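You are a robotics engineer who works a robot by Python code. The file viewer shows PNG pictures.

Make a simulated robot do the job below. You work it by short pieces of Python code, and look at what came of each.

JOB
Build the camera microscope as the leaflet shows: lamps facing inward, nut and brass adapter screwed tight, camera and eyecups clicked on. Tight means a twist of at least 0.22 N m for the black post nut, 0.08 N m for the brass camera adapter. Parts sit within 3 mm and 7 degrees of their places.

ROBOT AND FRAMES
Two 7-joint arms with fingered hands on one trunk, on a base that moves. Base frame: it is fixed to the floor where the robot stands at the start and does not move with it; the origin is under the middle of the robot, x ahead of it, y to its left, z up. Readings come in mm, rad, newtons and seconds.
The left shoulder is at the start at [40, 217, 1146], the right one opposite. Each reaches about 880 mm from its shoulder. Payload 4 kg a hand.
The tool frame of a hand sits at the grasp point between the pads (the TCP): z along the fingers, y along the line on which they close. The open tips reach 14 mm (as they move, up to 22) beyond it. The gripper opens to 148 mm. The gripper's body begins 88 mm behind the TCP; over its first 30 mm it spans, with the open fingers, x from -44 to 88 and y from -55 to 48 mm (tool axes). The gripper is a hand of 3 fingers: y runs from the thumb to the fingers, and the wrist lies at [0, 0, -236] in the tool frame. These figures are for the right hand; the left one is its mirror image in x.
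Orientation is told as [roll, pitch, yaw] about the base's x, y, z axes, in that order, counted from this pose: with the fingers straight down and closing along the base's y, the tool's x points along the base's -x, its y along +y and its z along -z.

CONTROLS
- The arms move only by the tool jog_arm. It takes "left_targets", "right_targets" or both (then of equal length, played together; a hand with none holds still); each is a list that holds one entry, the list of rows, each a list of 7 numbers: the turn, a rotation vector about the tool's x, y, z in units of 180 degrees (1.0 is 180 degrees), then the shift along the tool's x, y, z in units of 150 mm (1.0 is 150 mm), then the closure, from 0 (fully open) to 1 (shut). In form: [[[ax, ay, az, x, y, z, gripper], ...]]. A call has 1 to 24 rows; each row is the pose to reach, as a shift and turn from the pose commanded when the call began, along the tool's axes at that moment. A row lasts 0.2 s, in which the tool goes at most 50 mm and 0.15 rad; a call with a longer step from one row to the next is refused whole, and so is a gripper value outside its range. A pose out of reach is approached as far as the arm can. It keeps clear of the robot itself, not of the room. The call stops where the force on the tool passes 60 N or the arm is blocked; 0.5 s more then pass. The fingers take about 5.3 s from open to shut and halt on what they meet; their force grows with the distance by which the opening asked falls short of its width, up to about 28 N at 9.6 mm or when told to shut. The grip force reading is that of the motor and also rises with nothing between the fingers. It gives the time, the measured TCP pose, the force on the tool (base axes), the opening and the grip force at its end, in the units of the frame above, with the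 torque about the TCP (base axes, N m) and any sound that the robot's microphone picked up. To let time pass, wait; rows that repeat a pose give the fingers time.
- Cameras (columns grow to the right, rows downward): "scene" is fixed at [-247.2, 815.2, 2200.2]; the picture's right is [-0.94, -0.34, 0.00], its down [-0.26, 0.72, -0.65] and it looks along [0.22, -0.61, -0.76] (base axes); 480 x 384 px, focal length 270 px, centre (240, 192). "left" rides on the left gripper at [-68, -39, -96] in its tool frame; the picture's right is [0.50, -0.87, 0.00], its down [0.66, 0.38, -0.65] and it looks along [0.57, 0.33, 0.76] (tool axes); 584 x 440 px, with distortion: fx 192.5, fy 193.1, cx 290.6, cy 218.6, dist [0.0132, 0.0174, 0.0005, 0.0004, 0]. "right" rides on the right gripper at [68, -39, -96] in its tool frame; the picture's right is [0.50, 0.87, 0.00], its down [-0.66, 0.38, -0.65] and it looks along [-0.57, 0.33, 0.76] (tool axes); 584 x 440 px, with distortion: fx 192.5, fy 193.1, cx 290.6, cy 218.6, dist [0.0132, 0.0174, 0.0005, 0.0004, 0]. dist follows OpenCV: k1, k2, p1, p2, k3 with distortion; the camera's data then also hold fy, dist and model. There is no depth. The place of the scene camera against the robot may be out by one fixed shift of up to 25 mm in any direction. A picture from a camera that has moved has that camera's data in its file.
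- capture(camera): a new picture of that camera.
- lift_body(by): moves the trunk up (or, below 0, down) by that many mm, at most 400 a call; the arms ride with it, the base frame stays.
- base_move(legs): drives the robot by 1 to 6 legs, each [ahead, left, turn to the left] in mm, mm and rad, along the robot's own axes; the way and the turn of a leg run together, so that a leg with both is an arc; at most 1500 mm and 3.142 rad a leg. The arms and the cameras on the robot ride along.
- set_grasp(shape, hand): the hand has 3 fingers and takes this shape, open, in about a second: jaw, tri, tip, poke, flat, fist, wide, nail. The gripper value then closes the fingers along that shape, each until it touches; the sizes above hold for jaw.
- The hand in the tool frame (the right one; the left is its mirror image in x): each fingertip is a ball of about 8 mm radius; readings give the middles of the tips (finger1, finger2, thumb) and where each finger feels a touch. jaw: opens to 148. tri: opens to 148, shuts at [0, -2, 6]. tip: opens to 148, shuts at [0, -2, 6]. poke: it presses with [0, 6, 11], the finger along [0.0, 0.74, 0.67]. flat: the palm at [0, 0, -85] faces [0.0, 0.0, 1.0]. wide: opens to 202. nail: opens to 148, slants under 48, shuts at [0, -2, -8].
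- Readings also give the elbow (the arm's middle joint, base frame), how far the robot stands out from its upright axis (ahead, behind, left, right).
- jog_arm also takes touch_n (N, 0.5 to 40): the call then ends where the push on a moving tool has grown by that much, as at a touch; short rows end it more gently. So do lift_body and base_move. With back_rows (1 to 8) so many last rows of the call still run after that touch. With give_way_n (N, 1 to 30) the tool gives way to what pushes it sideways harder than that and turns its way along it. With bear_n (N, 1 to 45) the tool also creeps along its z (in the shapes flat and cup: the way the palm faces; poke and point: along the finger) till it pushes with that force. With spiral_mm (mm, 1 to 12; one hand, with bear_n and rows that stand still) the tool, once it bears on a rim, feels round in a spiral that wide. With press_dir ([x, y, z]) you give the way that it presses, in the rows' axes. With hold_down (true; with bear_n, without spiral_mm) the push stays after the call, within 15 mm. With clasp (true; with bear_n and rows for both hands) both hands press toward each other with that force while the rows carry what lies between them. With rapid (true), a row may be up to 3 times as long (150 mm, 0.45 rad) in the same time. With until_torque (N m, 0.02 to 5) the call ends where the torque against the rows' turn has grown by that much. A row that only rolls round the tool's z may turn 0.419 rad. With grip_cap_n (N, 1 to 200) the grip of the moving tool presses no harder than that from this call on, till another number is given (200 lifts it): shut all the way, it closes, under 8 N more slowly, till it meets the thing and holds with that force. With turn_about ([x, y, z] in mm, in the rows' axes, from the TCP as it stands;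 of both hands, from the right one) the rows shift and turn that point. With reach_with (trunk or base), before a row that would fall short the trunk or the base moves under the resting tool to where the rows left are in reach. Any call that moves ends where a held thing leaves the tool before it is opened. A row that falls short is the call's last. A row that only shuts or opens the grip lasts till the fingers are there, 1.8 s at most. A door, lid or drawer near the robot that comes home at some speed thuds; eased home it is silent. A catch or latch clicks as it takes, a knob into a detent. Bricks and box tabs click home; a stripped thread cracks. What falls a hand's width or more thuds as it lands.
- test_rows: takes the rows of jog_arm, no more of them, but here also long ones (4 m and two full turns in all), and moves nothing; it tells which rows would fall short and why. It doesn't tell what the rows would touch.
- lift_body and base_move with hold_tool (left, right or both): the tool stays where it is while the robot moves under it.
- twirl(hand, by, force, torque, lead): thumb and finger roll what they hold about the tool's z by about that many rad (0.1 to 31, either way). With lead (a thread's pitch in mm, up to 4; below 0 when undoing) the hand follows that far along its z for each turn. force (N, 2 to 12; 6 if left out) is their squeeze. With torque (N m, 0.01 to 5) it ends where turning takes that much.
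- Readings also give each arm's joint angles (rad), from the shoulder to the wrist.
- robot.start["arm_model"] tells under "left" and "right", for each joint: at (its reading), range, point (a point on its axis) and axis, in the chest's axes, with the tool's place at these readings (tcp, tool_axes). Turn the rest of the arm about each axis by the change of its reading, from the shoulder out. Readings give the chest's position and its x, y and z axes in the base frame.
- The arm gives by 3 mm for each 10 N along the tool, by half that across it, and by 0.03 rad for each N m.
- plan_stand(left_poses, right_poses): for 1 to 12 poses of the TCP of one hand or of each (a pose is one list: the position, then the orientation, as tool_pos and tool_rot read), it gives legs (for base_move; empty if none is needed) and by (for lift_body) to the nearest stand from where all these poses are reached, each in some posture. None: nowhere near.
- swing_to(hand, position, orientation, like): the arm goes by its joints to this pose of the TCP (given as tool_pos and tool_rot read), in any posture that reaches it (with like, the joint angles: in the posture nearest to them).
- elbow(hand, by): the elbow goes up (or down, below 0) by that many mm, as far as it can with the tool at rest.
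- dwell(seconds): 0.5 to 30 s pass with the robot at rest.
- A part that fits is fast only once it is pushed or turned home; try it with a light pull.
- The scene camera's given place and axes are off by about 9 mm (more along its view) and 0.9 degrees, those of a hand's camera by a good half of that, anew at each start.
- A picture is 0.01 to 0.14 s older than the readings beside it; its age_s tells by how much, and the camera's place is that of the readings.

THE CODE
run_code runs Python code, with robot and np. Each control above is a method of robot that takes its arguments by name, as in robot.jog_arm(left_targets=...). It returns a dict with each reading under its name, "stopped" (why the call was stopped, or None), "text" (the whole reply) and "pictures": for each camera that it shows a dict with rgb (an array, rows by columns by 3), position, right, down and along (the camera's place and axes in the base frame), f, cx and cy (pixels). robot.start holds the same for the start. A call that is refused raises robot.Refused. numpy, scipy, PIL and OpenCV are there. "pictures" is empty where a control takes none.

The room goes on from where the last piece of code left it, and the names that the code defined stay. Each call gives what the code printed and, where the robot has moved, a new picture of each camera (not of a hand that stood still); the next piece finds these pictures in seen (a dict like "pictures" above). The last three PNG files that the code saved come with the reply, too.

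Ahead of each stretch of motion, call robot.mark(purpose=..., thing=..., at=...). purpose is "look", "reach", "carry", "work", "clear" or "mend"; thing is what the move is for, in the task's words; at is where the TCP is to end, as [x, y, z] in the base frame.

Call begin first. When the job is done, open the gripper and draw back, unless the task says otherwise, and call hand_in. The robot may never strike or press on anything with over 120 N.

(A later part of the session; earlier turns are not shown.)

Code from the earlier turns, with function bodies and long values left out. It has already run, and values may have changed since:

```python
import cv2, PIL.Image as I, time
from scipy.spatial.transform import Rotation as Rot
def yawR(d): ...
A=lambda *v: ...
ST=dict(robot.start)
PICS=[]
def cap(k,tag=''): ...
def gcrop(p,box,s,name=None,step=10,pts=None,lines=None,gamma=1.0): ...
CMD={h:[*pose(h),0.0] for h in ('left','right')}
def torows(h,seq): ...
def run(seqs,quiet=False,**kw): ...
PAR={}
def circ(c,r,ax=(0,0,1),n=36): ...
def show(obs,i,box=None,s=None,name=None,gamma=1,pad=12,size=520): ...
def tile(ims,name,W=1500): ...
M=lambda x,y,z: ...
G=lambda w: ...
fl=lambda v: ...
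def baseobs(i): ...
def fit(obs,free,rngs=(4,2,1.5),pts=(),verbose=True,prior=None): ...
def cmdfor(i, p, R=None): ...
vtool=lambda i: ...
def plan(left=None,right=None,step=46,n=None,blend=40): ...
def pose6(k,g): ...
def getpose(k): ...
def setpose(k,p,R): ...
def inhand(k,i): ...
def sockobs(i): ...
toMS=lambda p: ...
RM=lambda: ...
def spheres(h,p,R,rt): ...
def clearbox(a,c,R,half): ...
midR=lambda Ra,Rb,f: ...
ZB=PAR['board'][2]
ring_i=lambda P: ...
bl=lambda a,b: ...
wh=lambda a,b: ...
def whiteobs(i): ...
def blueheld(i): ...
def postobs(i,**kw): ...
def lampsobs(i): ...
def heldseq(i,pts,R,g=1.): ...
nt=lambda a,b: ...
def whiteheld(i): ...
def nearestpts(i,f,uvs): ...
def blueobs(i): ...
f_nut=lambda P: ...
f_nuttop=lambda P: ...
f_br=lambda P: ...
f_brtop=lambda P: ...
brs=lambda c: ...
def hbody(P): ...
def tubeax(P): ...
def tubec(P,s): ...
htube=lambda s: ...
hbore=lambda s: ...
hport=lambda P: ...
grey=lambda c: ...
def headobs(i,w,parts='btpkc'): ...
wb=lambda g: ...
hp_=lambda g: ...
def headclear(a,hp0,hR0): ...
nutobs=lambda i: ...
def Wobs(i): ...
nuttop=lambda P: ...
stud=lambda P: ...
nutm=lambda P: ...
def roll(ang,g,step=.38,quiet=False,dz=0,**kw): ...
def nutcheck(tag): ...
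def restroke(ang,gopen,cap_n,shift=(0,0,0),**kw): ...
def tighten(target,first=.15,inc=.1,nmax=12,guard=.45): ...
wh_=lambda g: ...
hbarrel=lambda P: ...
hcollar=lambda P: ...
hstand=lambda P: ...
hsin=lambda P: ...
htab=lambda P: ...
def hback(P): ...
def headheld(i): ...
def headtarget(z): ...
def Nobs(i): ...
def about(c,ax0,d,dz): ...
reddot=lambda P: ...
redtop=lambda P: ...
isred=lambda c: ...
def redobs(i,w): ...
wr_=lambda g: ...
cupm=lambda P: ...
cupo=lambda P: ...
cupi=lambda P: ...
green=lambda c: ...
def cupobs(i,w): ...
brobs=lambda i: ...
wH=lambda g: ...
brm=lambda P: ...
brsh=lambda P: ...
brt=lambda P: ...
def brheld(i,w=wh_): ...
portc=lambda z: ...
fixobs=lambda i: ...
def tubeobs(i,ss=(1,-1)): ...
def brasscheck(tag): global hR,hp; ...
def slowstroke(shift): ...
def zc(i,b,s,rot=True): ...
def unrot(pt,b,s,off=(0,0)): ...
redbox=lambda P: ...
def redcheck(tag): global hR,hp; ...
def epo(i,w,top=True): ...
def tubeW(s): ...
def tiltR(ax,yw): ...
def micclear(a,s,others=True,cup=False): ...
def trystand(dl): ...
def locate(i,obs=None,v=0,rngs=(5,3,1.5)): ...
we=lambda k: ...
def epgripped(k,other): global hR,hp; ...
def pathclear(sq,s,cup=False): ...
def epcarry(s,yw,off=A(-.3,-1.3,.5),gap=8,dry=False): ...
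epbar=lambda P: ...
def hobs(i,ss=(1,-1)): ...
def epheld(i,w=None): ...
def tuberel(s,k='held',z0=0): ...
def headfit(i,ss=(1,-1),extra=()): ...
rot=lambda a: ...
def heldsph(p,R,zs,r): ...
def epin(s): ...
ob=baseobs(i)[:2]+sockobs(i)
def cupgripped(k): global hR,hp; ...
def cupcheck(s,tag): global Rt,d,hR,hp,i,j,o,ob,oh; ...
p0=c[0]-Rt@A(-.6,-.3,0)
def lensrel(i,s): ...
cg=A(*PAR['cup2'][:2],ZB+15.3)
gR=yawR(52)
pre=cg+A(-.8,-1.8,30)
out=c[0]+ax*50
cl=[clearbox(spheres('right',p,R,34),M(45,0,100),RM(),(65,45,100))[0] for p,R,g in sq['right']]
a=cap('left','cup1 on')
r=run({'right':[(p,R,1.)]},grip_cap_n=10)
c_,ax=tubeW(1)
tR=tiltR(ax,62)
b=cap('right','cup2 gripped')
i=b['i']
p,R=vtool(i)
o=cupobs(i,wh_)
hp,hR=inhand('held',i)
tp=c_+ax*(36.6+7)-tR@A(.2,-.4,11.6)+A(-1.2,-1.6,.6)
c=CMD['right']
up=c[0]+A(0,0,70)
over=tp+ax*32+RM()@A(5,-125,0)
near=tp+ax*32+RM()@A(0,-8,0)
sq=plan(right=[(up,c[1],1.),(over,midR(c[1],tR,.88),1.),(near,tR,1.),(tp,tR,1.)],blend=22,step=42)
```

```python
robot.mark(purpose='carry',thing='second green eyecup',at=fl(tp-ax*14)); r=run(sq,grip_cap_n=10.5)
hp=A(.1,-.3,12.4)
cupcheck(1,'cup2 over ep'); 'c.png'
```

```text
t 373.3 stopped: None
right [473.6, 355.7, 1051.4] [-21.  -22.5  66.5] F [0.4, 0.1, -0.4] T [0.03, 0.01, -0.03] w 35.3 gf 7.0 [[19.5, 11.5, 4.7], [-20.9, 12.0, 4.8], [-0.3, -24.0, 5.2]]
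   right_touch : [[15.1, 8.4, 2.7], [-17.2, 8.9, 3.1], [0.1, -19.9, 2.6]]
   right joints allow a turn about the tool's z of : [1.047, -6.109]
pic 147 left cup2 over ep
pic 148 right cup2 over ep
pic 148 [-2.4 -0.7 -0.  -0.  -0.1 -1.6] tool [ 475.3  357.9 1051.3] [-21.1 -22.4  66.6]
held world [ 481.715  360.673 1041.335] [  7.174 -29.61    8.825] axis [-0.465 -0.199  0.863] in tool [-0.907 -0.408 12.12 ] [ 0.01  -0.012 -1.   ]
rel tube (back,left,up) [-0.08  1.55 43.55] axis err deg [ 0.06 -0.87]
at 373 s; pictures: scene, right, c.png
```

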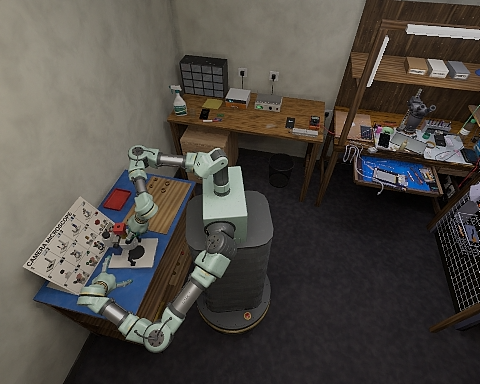

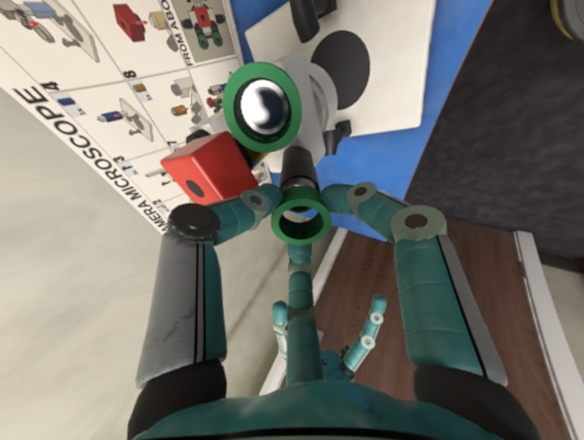

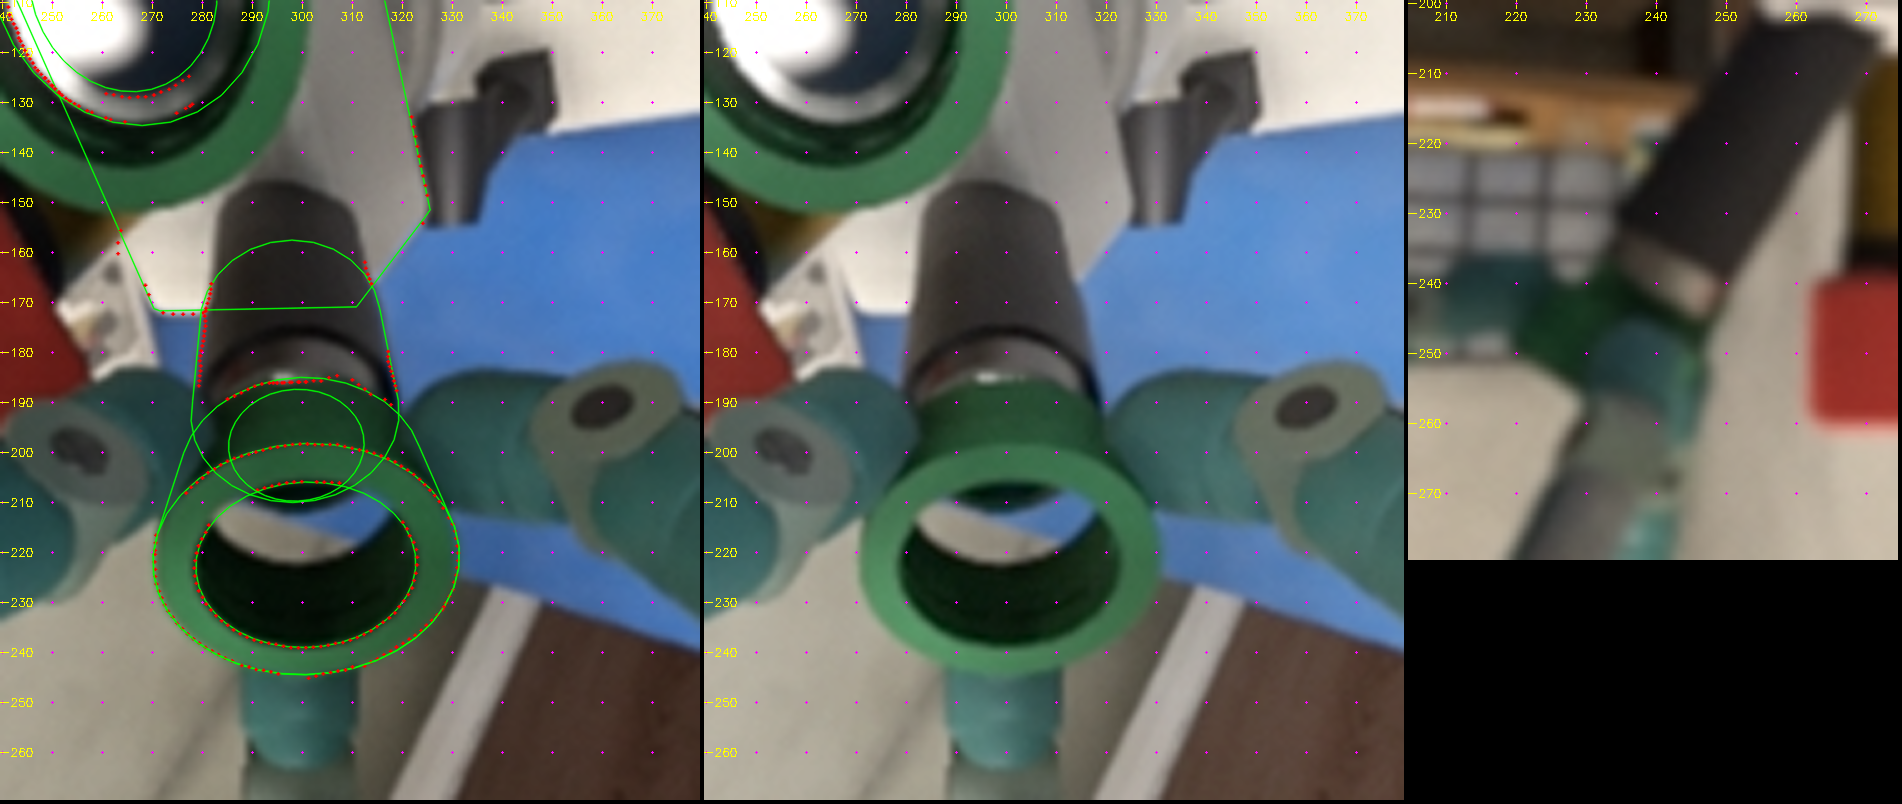

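```python
cupin=lambda s:(lambda g:epin(s)(lambda P:g(P)+A(0,0,21.5+28.6)))
oh=hobs(i,())+epheld(i,epin(-1))[:1]+epheld(i,epin(1))[1:2]+cupobs(i,cupin(-1)); oh[0]['keep']=lambda u,v:u>272 and v<175; oh[2]['keep']=lambda u,v:170<v<188 or v>207
oh.append(dict(i=i,f=epin(1)(lambda P:circ((0,0,50.2),15.9)),col=lambda a,b:a.max()<30 and b.sum()>a.sum()+50,keep=lambda u,v:v<178,ds=1.,thr=3,rng=1.5))
fit(oh+ob,{'H':[.7,.7,.3,.3,.3,.7],'pic%d'%i:[1.5,1.5,1.5,2,2,2]},rngs=(2.5,1.5,1))
fit(o,{'held':[1,1,1,.5,.5,.5]},rngs=(2.5,1.5),verbose=0); hp,hR=inhand('held',i); d,Rt=tuberel(1)
show(o+oh,i,(215,50,350,250),6,'c.png')
```

```text
H [550.2 352.7 875.4  -0.6  -0.3   0.1] sd [0.4 0.4 0.2 0.1 0.2 0.1]
pic148 [-2.5 -0.8 -0.3 -0.6 -0.1 -1.3] sd [0.6 0.5 0.4 1.6 1.4 1.3]
rms [(148, 22, 0.22), (148, 20, 0.12), (148, 24, 0.19), (148, 152, 0.38), (148, 17, 0.16), (148, 107, 0.39), (148, 12, 0.06), (148, 90, 0.17), (148, 71, 0.13), (148, 20, 0.07), (148, 15, 0.31)]
held world [ 481.8    360.653 1041.507] [  7.353 -29.744   8.795] axis [-0.467 -0.202  0.861] in tool [-1.043 -0.364 12.214] [ 0.013 -0.012 -1.   ]
rel tube (back,left,up) [ 0.44  1.02 43.8 ] axis err deg [-0.03 -0.97]
at 373 s; pictures: c.png
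```

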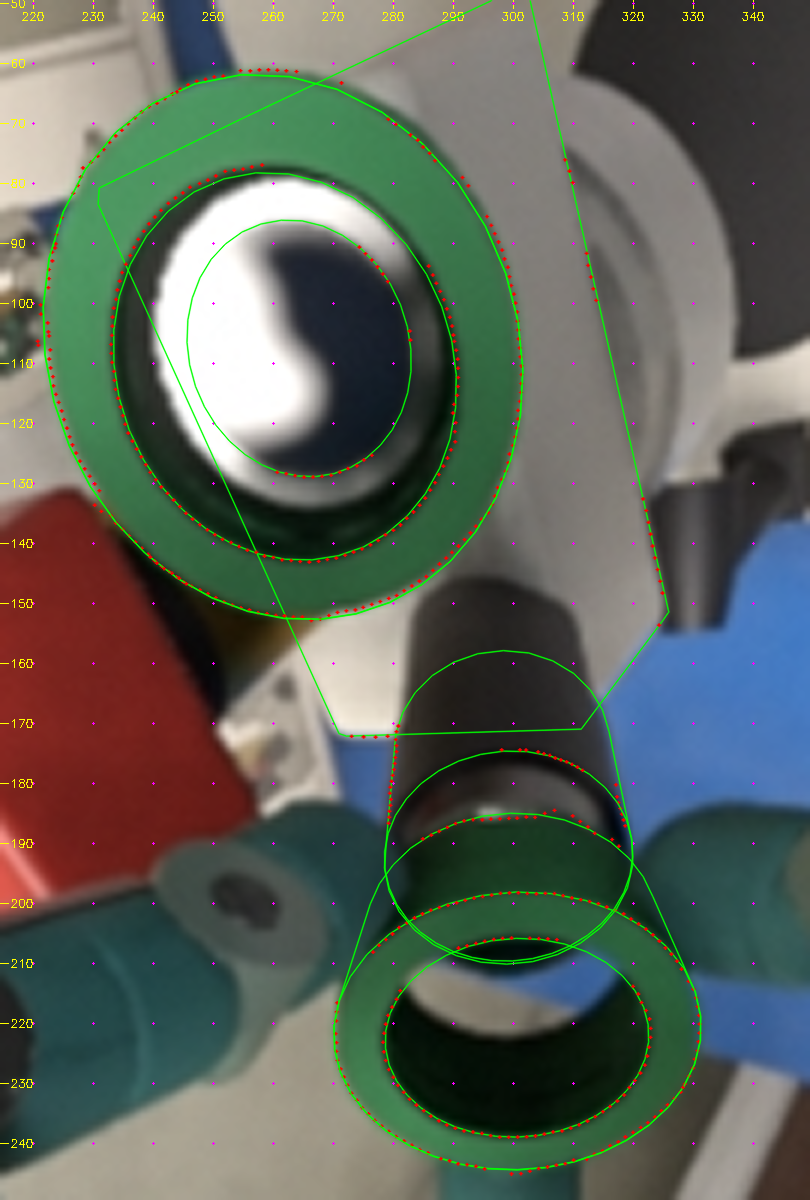

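```python
c=CMD['right']; c_,ax=tubeW(1); p0=c[0]-Rt@A(.4,.95,0); pm=A(ST['right_tool_pos'])
robot.mark(purpose='work',thing='second green eyecup',at=fl(p0-ax*15))
r=run({'right':[(p0-ax*z,c[1],1.) for z in (2.5,5,7,9,11,13,14.5,16,17.5,19)]},touch_n=6)
print('went',(A(ST['right_tool_pos'])-pm)@Rt)
cupcheck(1,'cup2 on ep'); 'c.png'
```

```text
t 376.2 stopped: stopped in row 10 (right hand): the force on the tool changed by as much as was asked; the commanded pose now lies on the row's line, as far along as the tool got
right [483.8, 356.9, 1037.1] [-21.1 -22.4  66.6] F [-0.7, -1.5, 1.2] T [-0.01, 0.0, 0.01] w 35.4 gf 10.7 [[19.5, 11.5, 4.7], [-21.4, 12.4, 4.2], [0.2, -23.4, 4.7]]
   right_touch : [[14.1, 7.9, 6.1], [-15.7, 8.9, 2.9], [0.8, -17.7, 3.2]]
   right joints allow a turn about the tool's z of : [0.873, -6.109]
   heard : snap
   stopped in row 10 (right hand) : the force on the tool changed by as much as was asked; the commanded pose now lies on the row's line, as far along as the tool got
went [  1.345  -2.594 -17.362]
pic 149 left cup2 on ep
pic 150 right cup2 on ep
pic 150 [-1.5  0.8 -0.2 -0.4  0.8 -1.1] tool [ 483.7  358.7 1037.9] [-21.  -22.4  66.6]
held world [ 489.385  361.101 1028.637] [  6.315 -29.311   8.616] axis [-0.465 -0.182  0.867] in tool [-0.586 -0.315 11.068] [-0.006 -0.004 -1.   ]
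rel tube (back,left,up) [ 0.17 -1.35 29.04] axis err deg [0.57 0.07]
at 376 s; pictures: scene, right, c.png
```

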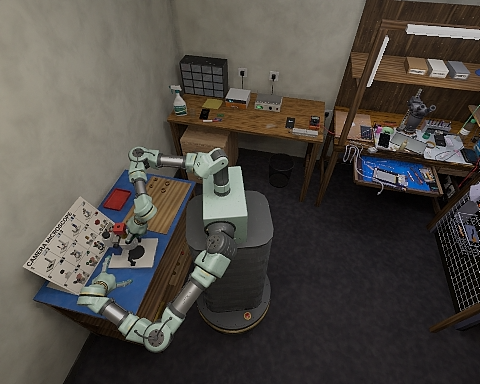

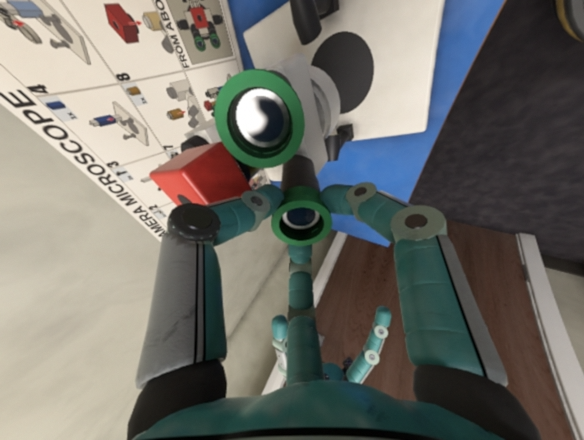

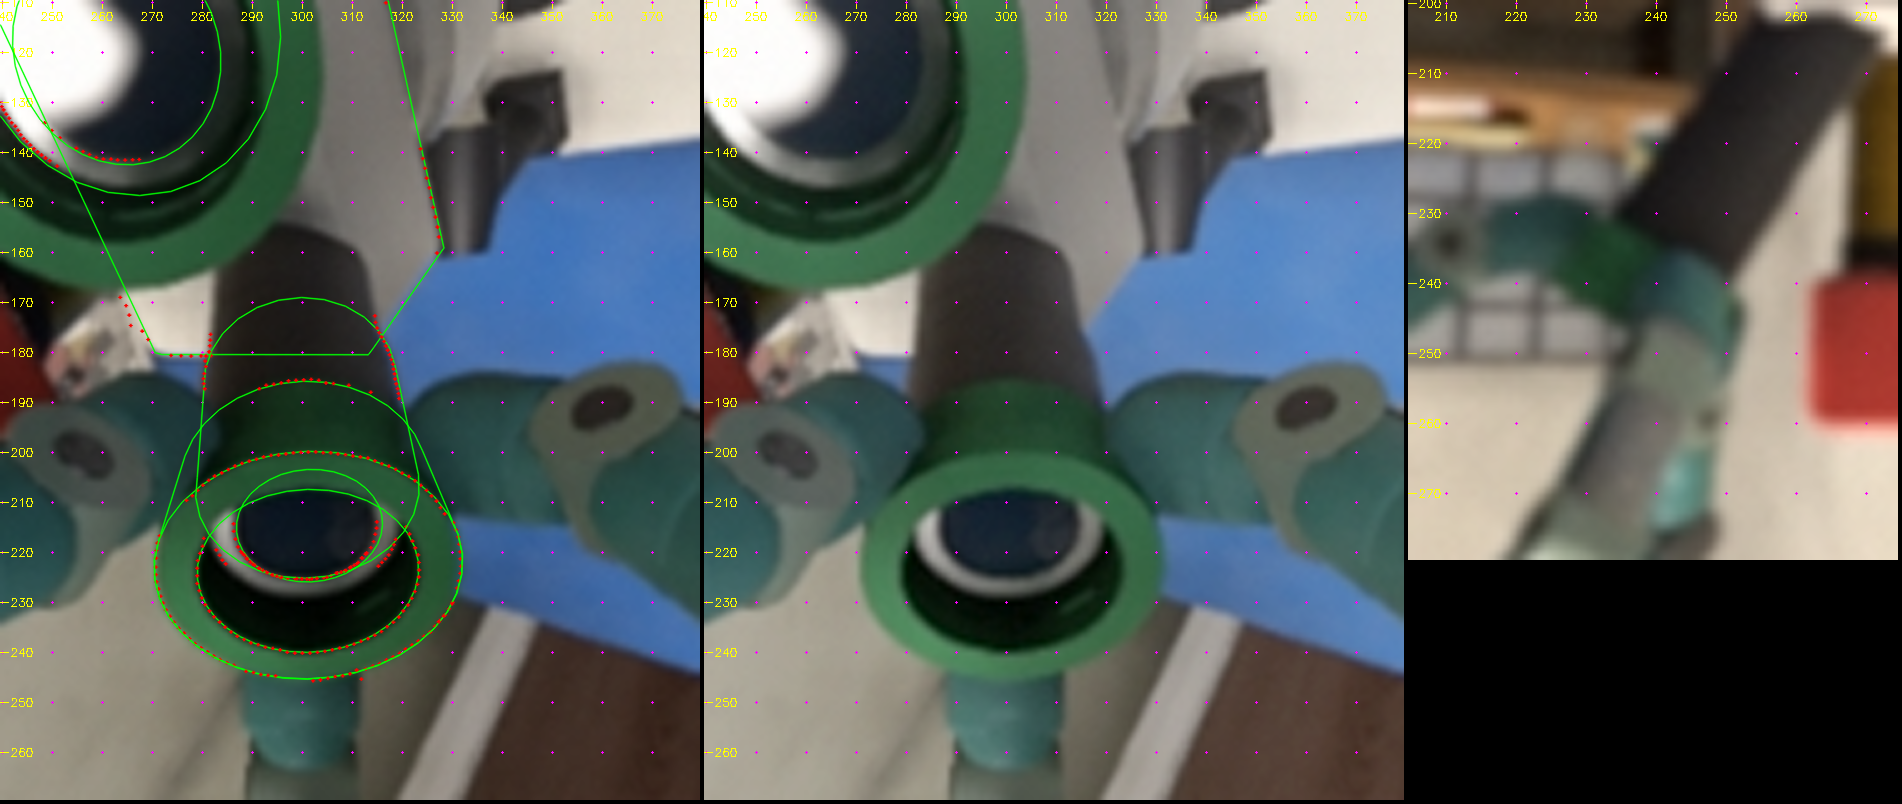

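```python
c=CMD['right']; p1=c[0].copy(); print((p1-p0)@Rt); pm=A(ST['right_tool_pos'])
r=run({'right':[(p1+ax*z,c[1],1.) for z in (1.7,3.1)]})
b=cap('right','cup2 pulled')
for k in (150,b['i']): lensrel(k,1)
tile([gcrop(PICS[k],(255,135,355,255),7,gamma=.8) for k in (150,b['i'])],'c.png')
```

```text
[ -0.033  -1.175 -16.969]
t 377.0 stopped: None
right [480.2, 355.9, 1038.7] [-21.1 -22.4  66.6] F [0.0, -0.8, -0.8] T [-0.05, 0.03, 0.0] w 35.4 gf 7.9 [[19.5, 11.5, 4.7], [-21.4, 12.4, 4.2], [0.2, -23.4, 4.7]]
   right_touch : [[14.7, 7.5, 4.7], [-16.3, 8.2, 3.0], [0.1, -18.4, 3.6]]
   right joints allow a turn about the tool's z of : [0.873, -6.109]
pic 151 right cup2 pulled
pic 150 [-1.3  0.7 -0.2 -0.7  0.4 -1.4] tool [ 483.6  358.7 1037.7] [-21.  -22.5  66.6]
rel tube (back,left,up) [-0.01 -1.46 29.09] axis err deg [0.55 0.12]
 lens above cup bottom [8.325] 45
pic 151 [-2.6 -0.8  1.  -0.3 -0.7 -1.6] tool [ 482.8  358.7 1039.1] [-21.  -22.5  66.7]
rel tube (back,left,up) [-0.04 -1.15 30.4 ] axis err deg [0.31 0.04]
 lens above cup bottom [8.412] 46
at 377 s; pictures: scene, c.png
```

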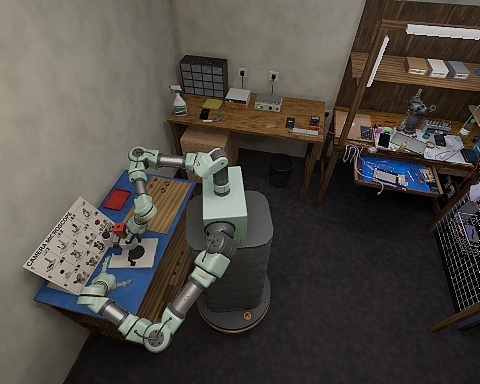

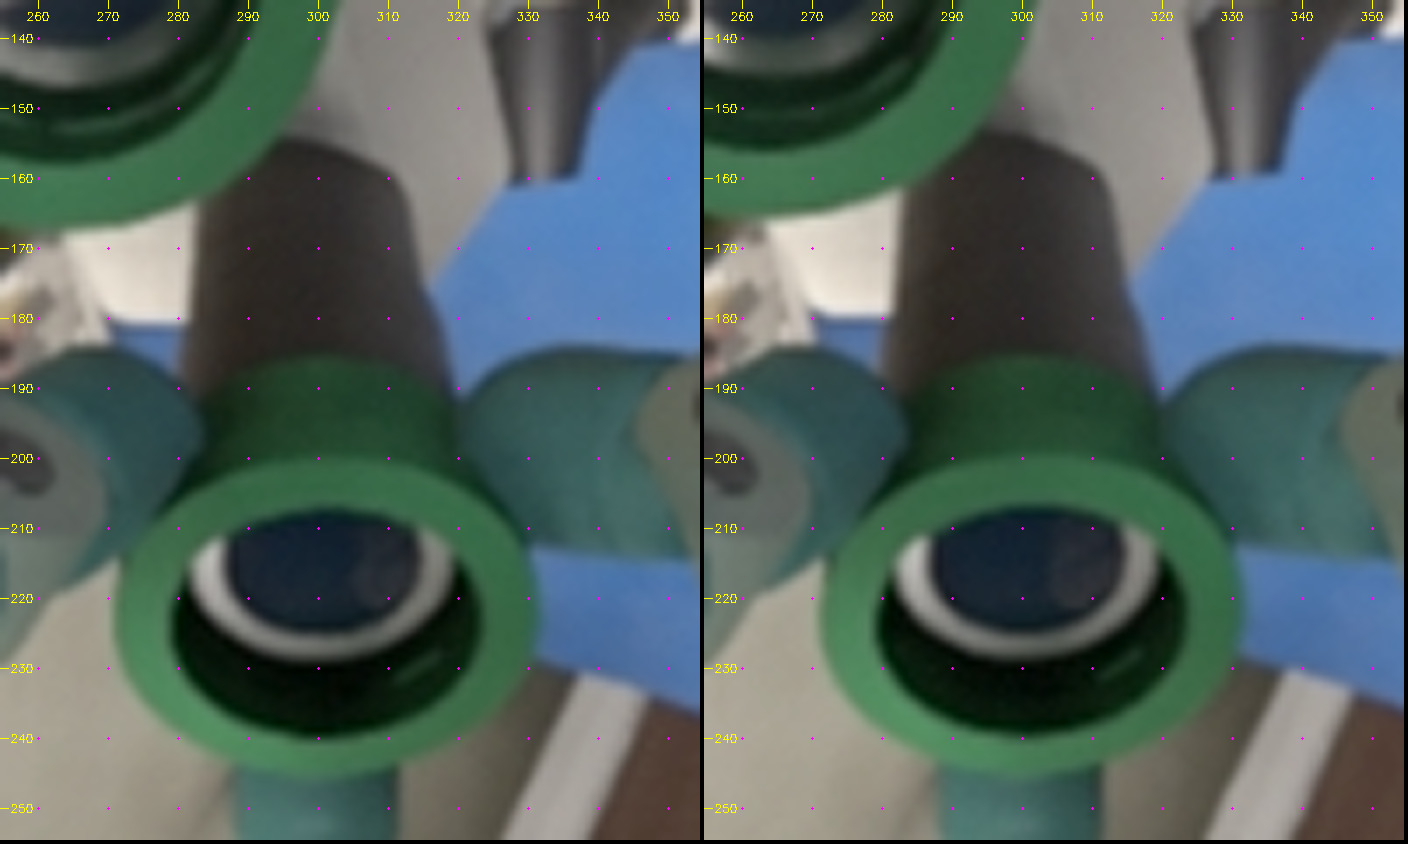

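```python
r=run({'right':[(p1+ax*z,c[1],1.) for z in (1.4,-.2)]})
c=CMD['right']; out=c[0]+ax*55; end=out+RM()@A(10,-190,0)
robot.mark(purpose='clear',thing='second green eyecup',at=fl(end))
r=run({'right':[(c[0],c[1],G(48))]},quiet=True); print(r['right_grip_width'],r.get('right_touch'))
sq=plan(right=[(out,c[1],G(49)),(out+RM()@A(5,-110,0),c[1],G(70)),(end,c[1],0.)],blend=22,step=30)
cl=[min(micclear(spheres('right',p,R,(1-g)*74+8),1,cup=True)+micclear(spheres('right',p,R,(1-g)*74+8),-1,cup=True))[0] for p,R,g in sq['right']]; print(cl); assert min(cl[3:])>14 and min(cl)>1.5
tx=robot.test_rows(right_targets=[torows('right',sq['right'])])['text']; print(tx); assert 'every row' in tx
r=run(sq)
b=cap('right','final'); a=cap('left','final'); s_=cap('scene','final')
tile([gcrop(b,(150,90,450,380),3)[::-1,::-1].copy(),gcrop(a,(180,60,360,290),4)[::-1,::-1].copy()],'c.png',1800)
```

```text
t 378.2 stopped: None
right [482.6, 355.5, 1037.9] [-21.  -22.5  66.5] F [-1.5, -0.7, 2.9] T [-0.05, 0.07, 0.02] w 35.6 gf 10.8 [[19.5, 11.5, 4.7], [-20.6, 11.2, 5.2], [0.2, -23.4, 4.7]]
   right_touch : [[14.4, 8.2, 4.8], [-15.8, 9.3, 4.0], [-0.1, -18.2, 2.2]]
   right joints allow a turn about the tool's z of : [0.873, -6.109]
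46.7 None
[0.8, 2.2, 19.4, 31.0, 31.0, 32.0, 29.4, 29.1, 33.2, 40.0, 45.3, 47.8]
Traceback (most recent call last):
  File "code141", line 6, in <module>
    cl=[min(micclear(spheres('right',p,R,(1-g)*74+8),1,cup=True)+micclear(spheres('right',p,R,(1-g)*74+8),-1,cup=True))[0] for p,R,g in sq['right']]; print(cl); assert min(cl[3:])>14 and min(cl)>1.5
                                                                                                                                                                        ^^^^^^^^^^^^^^^^^^^^^^^^^^^^^^
AssertionError
at 380 s; pictures: scene, right
```

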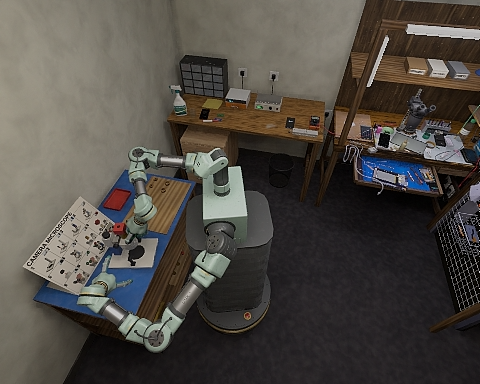

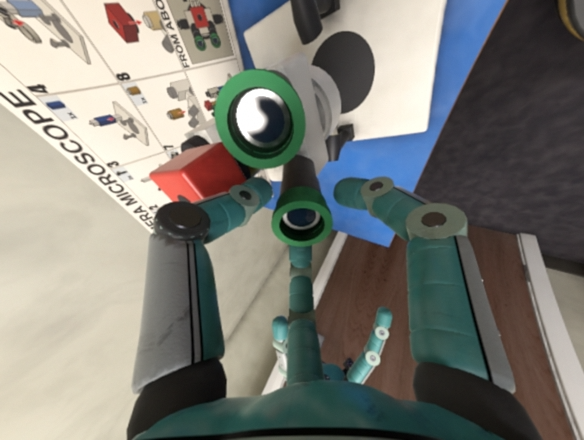

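```python
of=A(1,2,0); print(ST['right_fingertips'])
cl=[min(micclear(spheres('right',p+of,R,(1-g)*74+8),1,cup=True)+micclear(spheres('right',p+of,R,(1-g)*74+8),-1,cup=True))[0] for p,R,g in sq['right']]; print(cl); assert min(cl[3:])>14 and min(cl)>1.5
tx=robot.test_rows(right_targets=[torows('right',sq['right'])])['text']; print(tx); assert 'every row' in tx
r=run(sq)
b=cap('right','final'); a=cap('left','final'); s_=cap('scene','final')
tile([zc(b['i'],(150,90,450,380),3),zc(a['i'],(180,60,360,290),4)],'c.png',1800)
```

```text
[[26.3, 15.9, 6.0], [-26.8, 16.8, 6.1], [0.3, -31.1, 6.4]]
[2.6, 3.5, 19.2, 30.1, 30.2, 31.8, 28.6, 28.3, 32.4, 39.2, 44.4, 46.9]
every row is in reach
right fingertips at the last pose, as now bent (base frame): [[517.0, 160.0, 1062.0], [537.0, 206.0, 1083.0], [565.0, 160.0, 1088.0]]
t 383.0 stopped: None
right [537.8, 173.5, 1082.3] [-21.  -22.5  66.5] F [0.5, -0.1, 0.6] T [0.02, 0.03, 0.01] w 148.2 gf 0.1 [[71.3, 41.1, 6.5], [-71.7, 40.8, 5.7], [0.6, -81.1, 5.9]]
   right joints allow a turn about the tool's z of : [1.396, -5.585]
pic 152 right final
pic 153 left final
pic 154 scene final
at 383 s; pictures: scene, right, c.png
```

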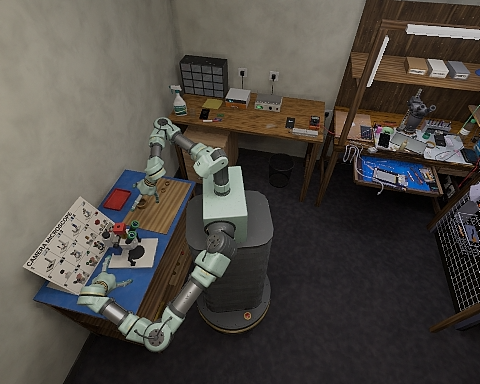

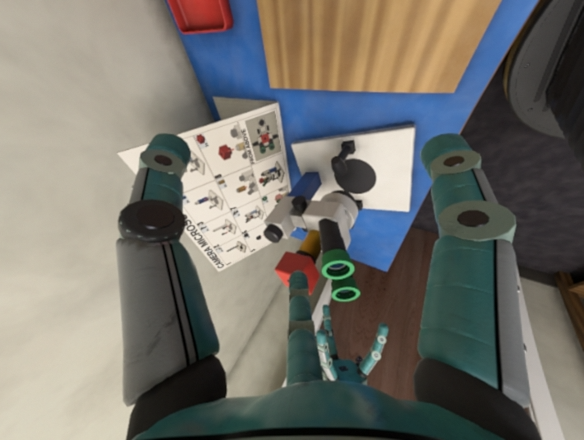

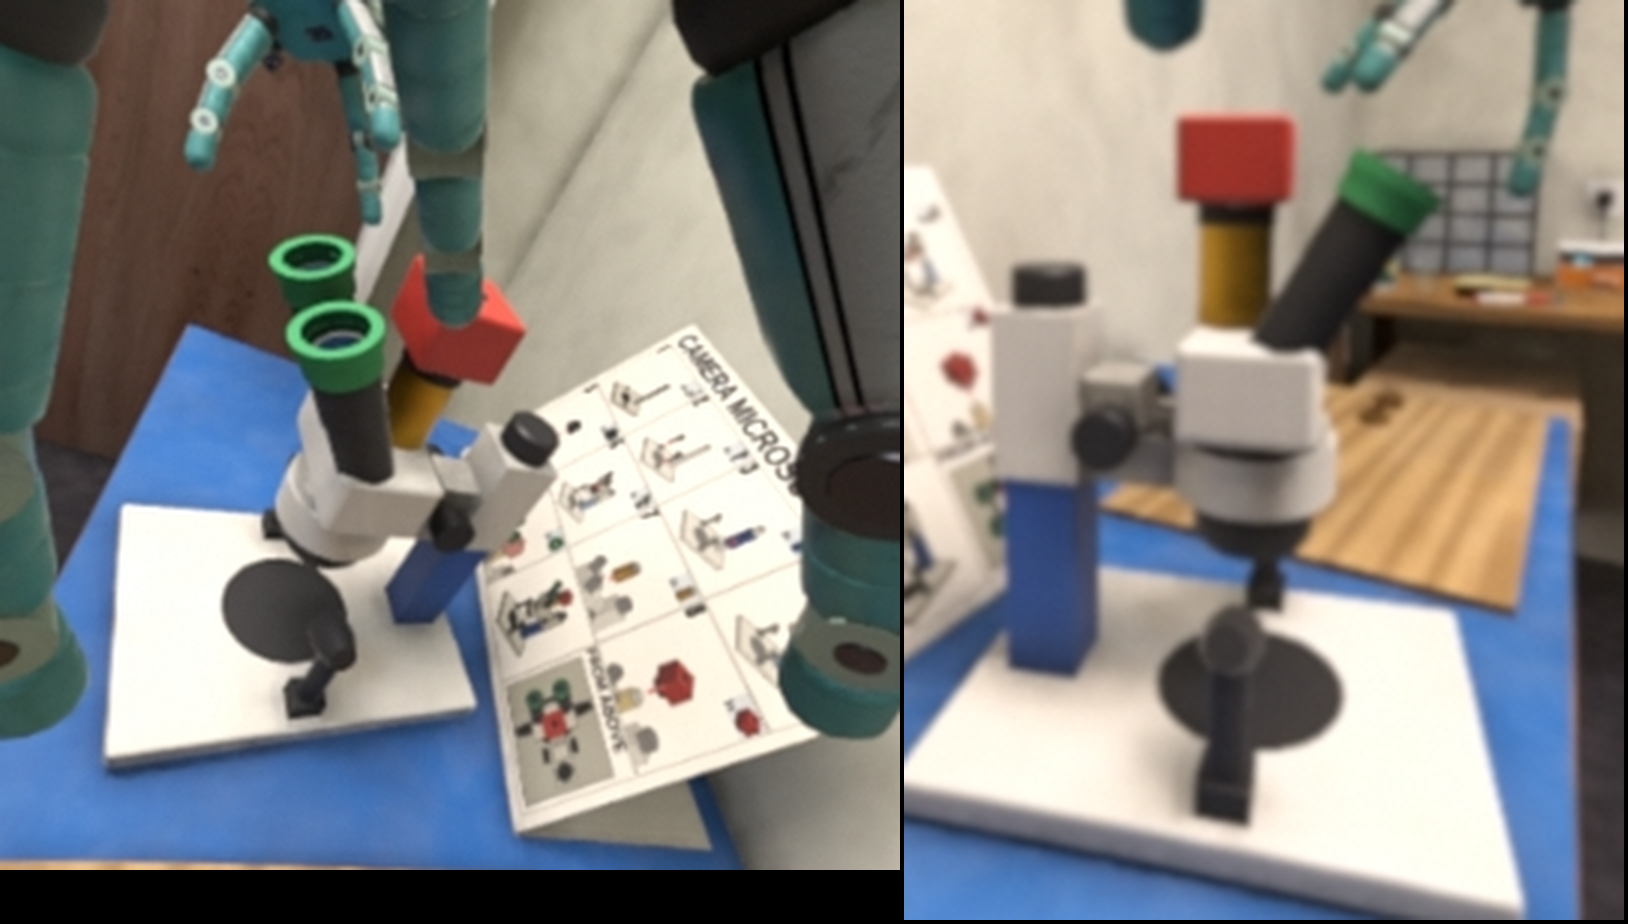

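```python
i,j=152,153; ob=baseobs(i)+sockobs(i); locate(i,ob,0)
PAR['pic153']=PAR['pic121'].copy(); oj=baseobs(j)[1:]+sockobs(j)+Nobs(j)+blueobs(j); fit(oj,{'pic153':[1,1,1,2,2,2]},prior={'pic153':PAR['pic121']},verbose=0)
PAR['cz']=A(28.6,28.6); cz=lambda s:(lambda g:epin(s)(lambda P:g(P)+A(0,0,21.5+P['cz'][(s+1)//2])))
oc=cupobs(i,cz(-1))+cupobs(i,cz(1))+cupobs(j,cz(1))[:1]; oh=hobs(i,())+hobs(j,()); orr=redobs(i,lambda g:pose6('RED',g))[:1]+redobs(j,lambda g:pose6('RED',g))[:1]; PAR['redn'][0]=10.
fit(oc+oh+orr,{'cz':2,'H':[.7,.7,.3,.3,.3,1],'RED':[2,2,2,1,1,3]},rngs=(2,1.5,1),verbose=2)
print('head',toMS(getpose('H')[0]),'tubes',[toMS(tubeW(s)[0]).round(1) for s in (1,-1)],'red',toMS(getpose('RED')[0]),[Rot.from_matrix(getpose(k)[1]).as_euler('xyz',degrees=True).round(1) for k in ('H','RED')])
tile([show(oc+oh+orr,i,(255,130,390,310),5),show(oc+oh+orr+oj,j,(215,70,345,270),5)],'a.png',1800)
tile([zc(0,(10,140,230,350),4,False),zc(154,(10,140,230,350),4,False)],'b.png',1800)
tile([zc(122,(280,35,380,185),5),zc(86,(220,0,380,170),5),zc(42,(220,60,330,170),6)],'c.png',2000)
```

```text
pic 152 [ 0.1  0.2  0.9 -0.1  0.   0.6] tool [ 538.5  175.8 1083.5] [-21.  -22.6  66.5]
cz [27.9 27.8] sd [0.4 0.3]
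H [549.8 353.3 875.5  -0.4  -0.2  -0.3] sd [0.4 0.5 0.3 0.1 0.1 0.1]
RED [ 555.2  355.5 1020.4   -0.1    1.9    1.8] sd [0.3 0.5 0.2 0.5 0.5 0.5]
head [-9.516  1.879 74.517] tubes [array([-47.8,  33.5, 202.8]), array([-48.3, -28.8, 202.9])] red [ -3.665   1.915 219.481] [array([-0.1, -0. , 21.6]), array([ -0. ,   1.9, 115.2])]
at 383 s; pictures: a.png, b.png, c.png
```

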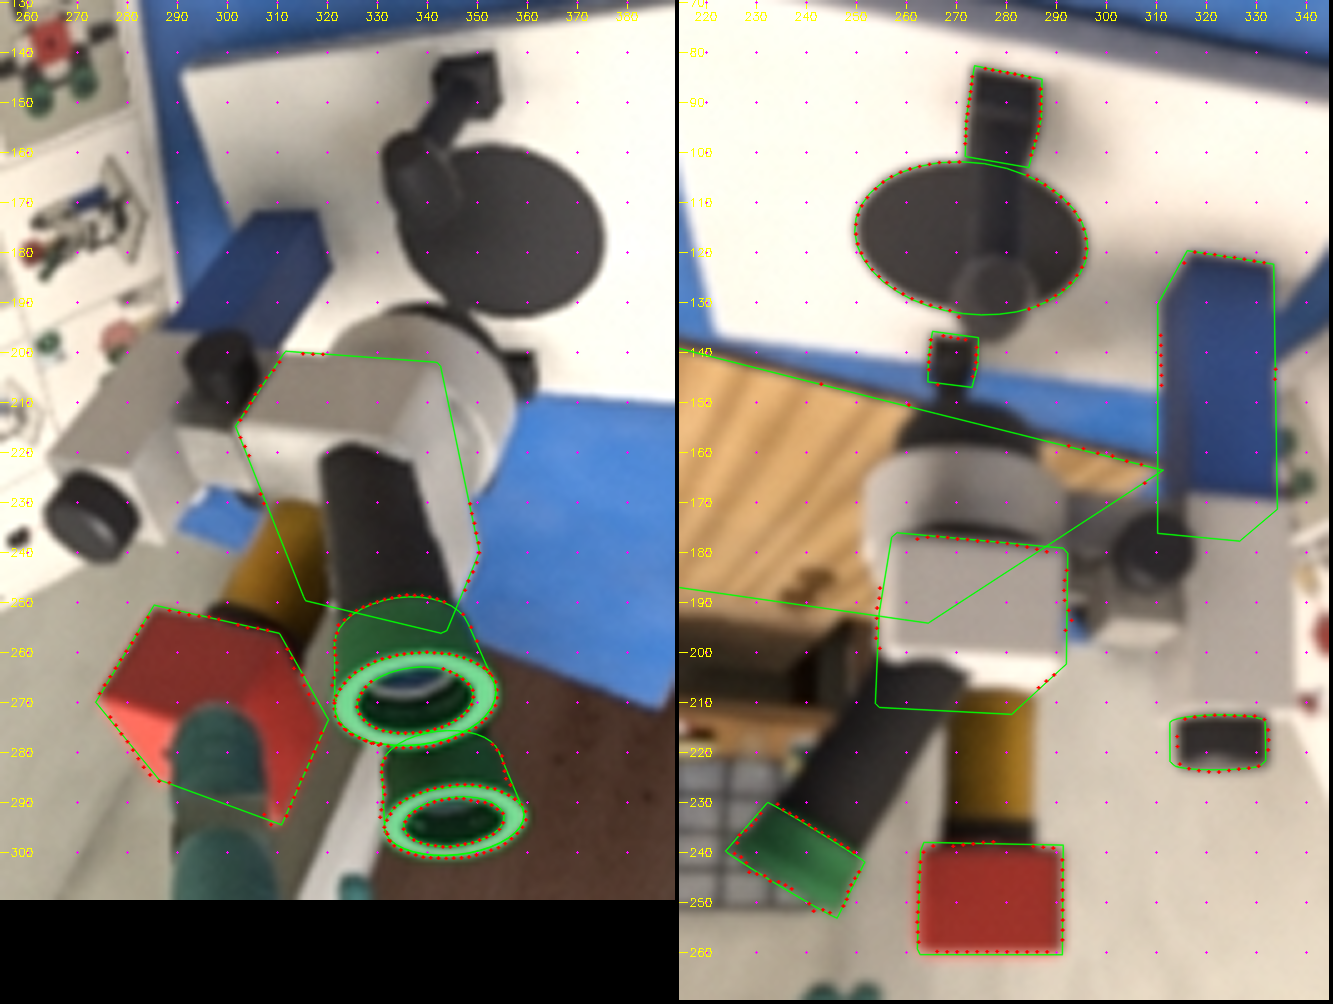

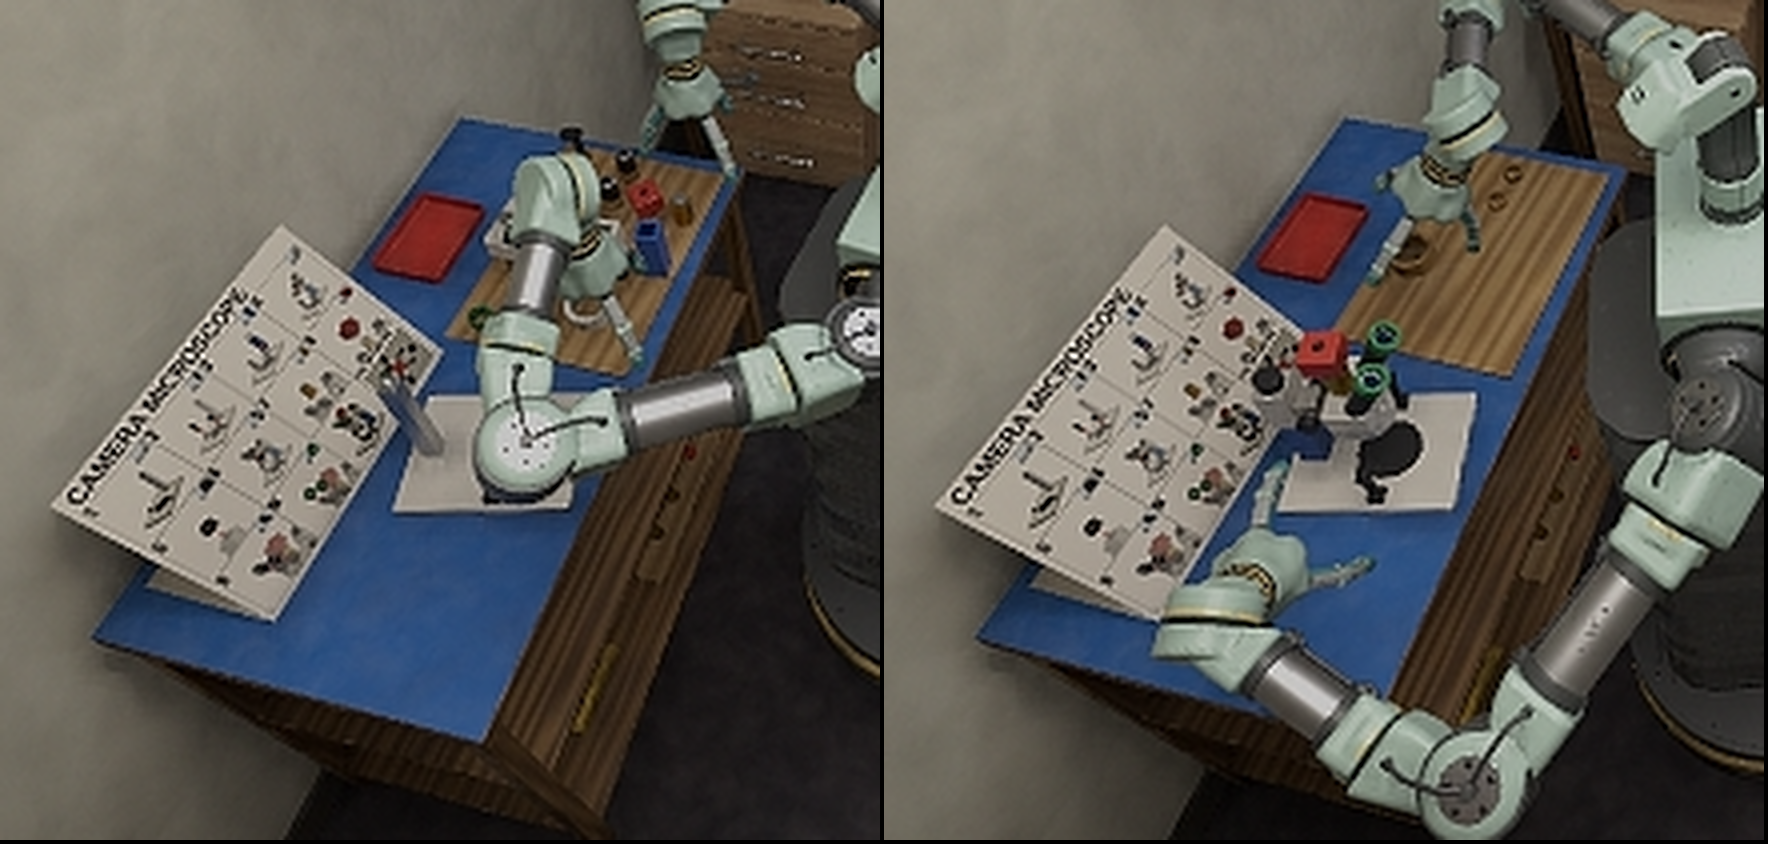

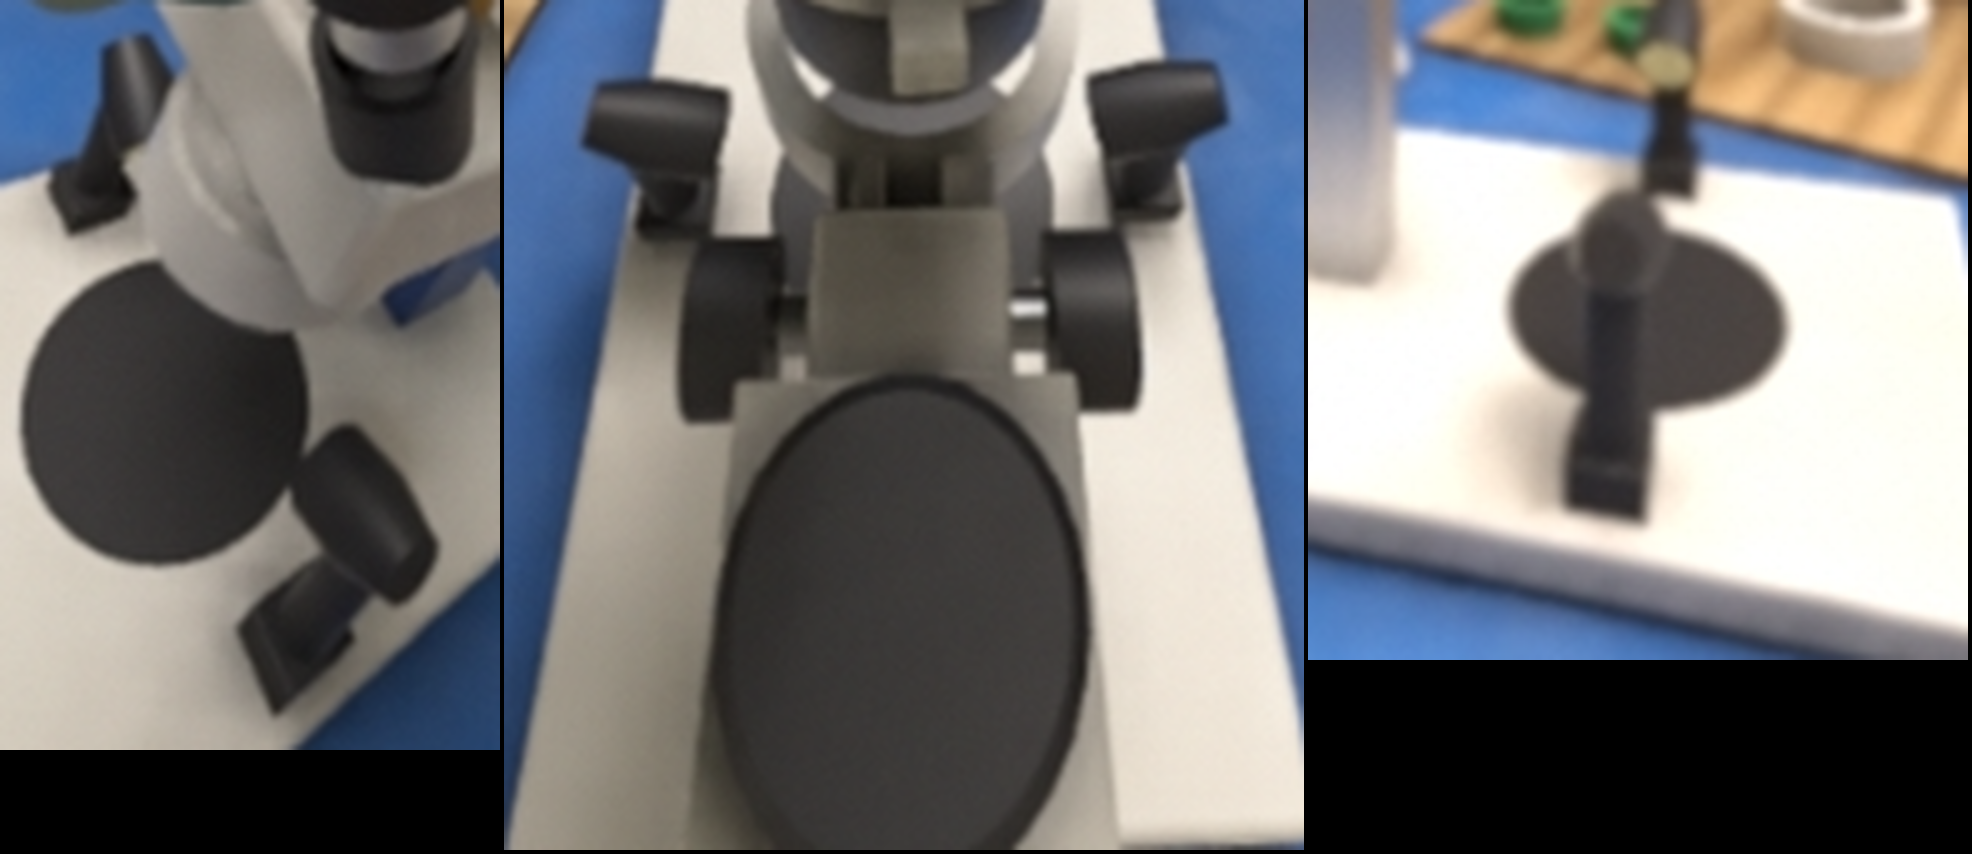

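```python
er_=CMD['right'][0]+RM()@A(0,-90,10); el_=CMD['left'][0]+RM()@A(-15,55,25)
sq=plan(left=[(el_,None,None)],right=[(er_,None,None)],step=35)
tx=robot.test_rows(**{h+'_targets':[torows(h,sq[h])] for h in sq})['text']; print(tx); assert 'fall short' not in tx
robot.mark(purpose='clear',thing='camera microscope',at=fl(er_)); r=run(sq)
a=cap('left','end'); I.fromarray(zc(a['i'],(190,60,370,280),4)).save('d.png')
```

```text
every row is in reach
left fingertips at the last pose, as now bent (base frame): [[339.0, 588.0, 1020.0], [450.0, 552.0, 1101.0], [456.0, 668.0, 1020.0]]
right fingertips at the last pose, as now bent (base frame): [[514.0, 52.0, 1047.0], [567.0, 172.0, 1101.0], [639.0, 50.0, 1115.0]]
t 384.2 stopped: None
left [414.2, 605.7, 1051.6] [ 23.8  35.1 162.1] F [0.3, -0.3, -0.1] T [0.01, 0.01, -0.04] w 148.1 gf 0.0 [[-70.8, 41.1, 5.9], [71.4, 41.3, 6.6], [-0.2, -81.3, 5.4]]
right [571.5, 90.6, 1092.8] [-21.  -22.5  66.5] F [-1.3, 0.2, 0.2] T [-0.02, 0.04, 0.0] w 148.2 gf 0.1 [[71.3, 41.1, 6.5], [-71.7, 40.8, 5.7], [0.6, -81.1, 5.9]]
   left joints allow a turn about the tool's z of : [3.665, -2.793]
   right joints allow a turn about the tool's z of : [1.745, -5.061]
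pic 155 left end
at 384 s; pictures: scene, right, left, d.png
```

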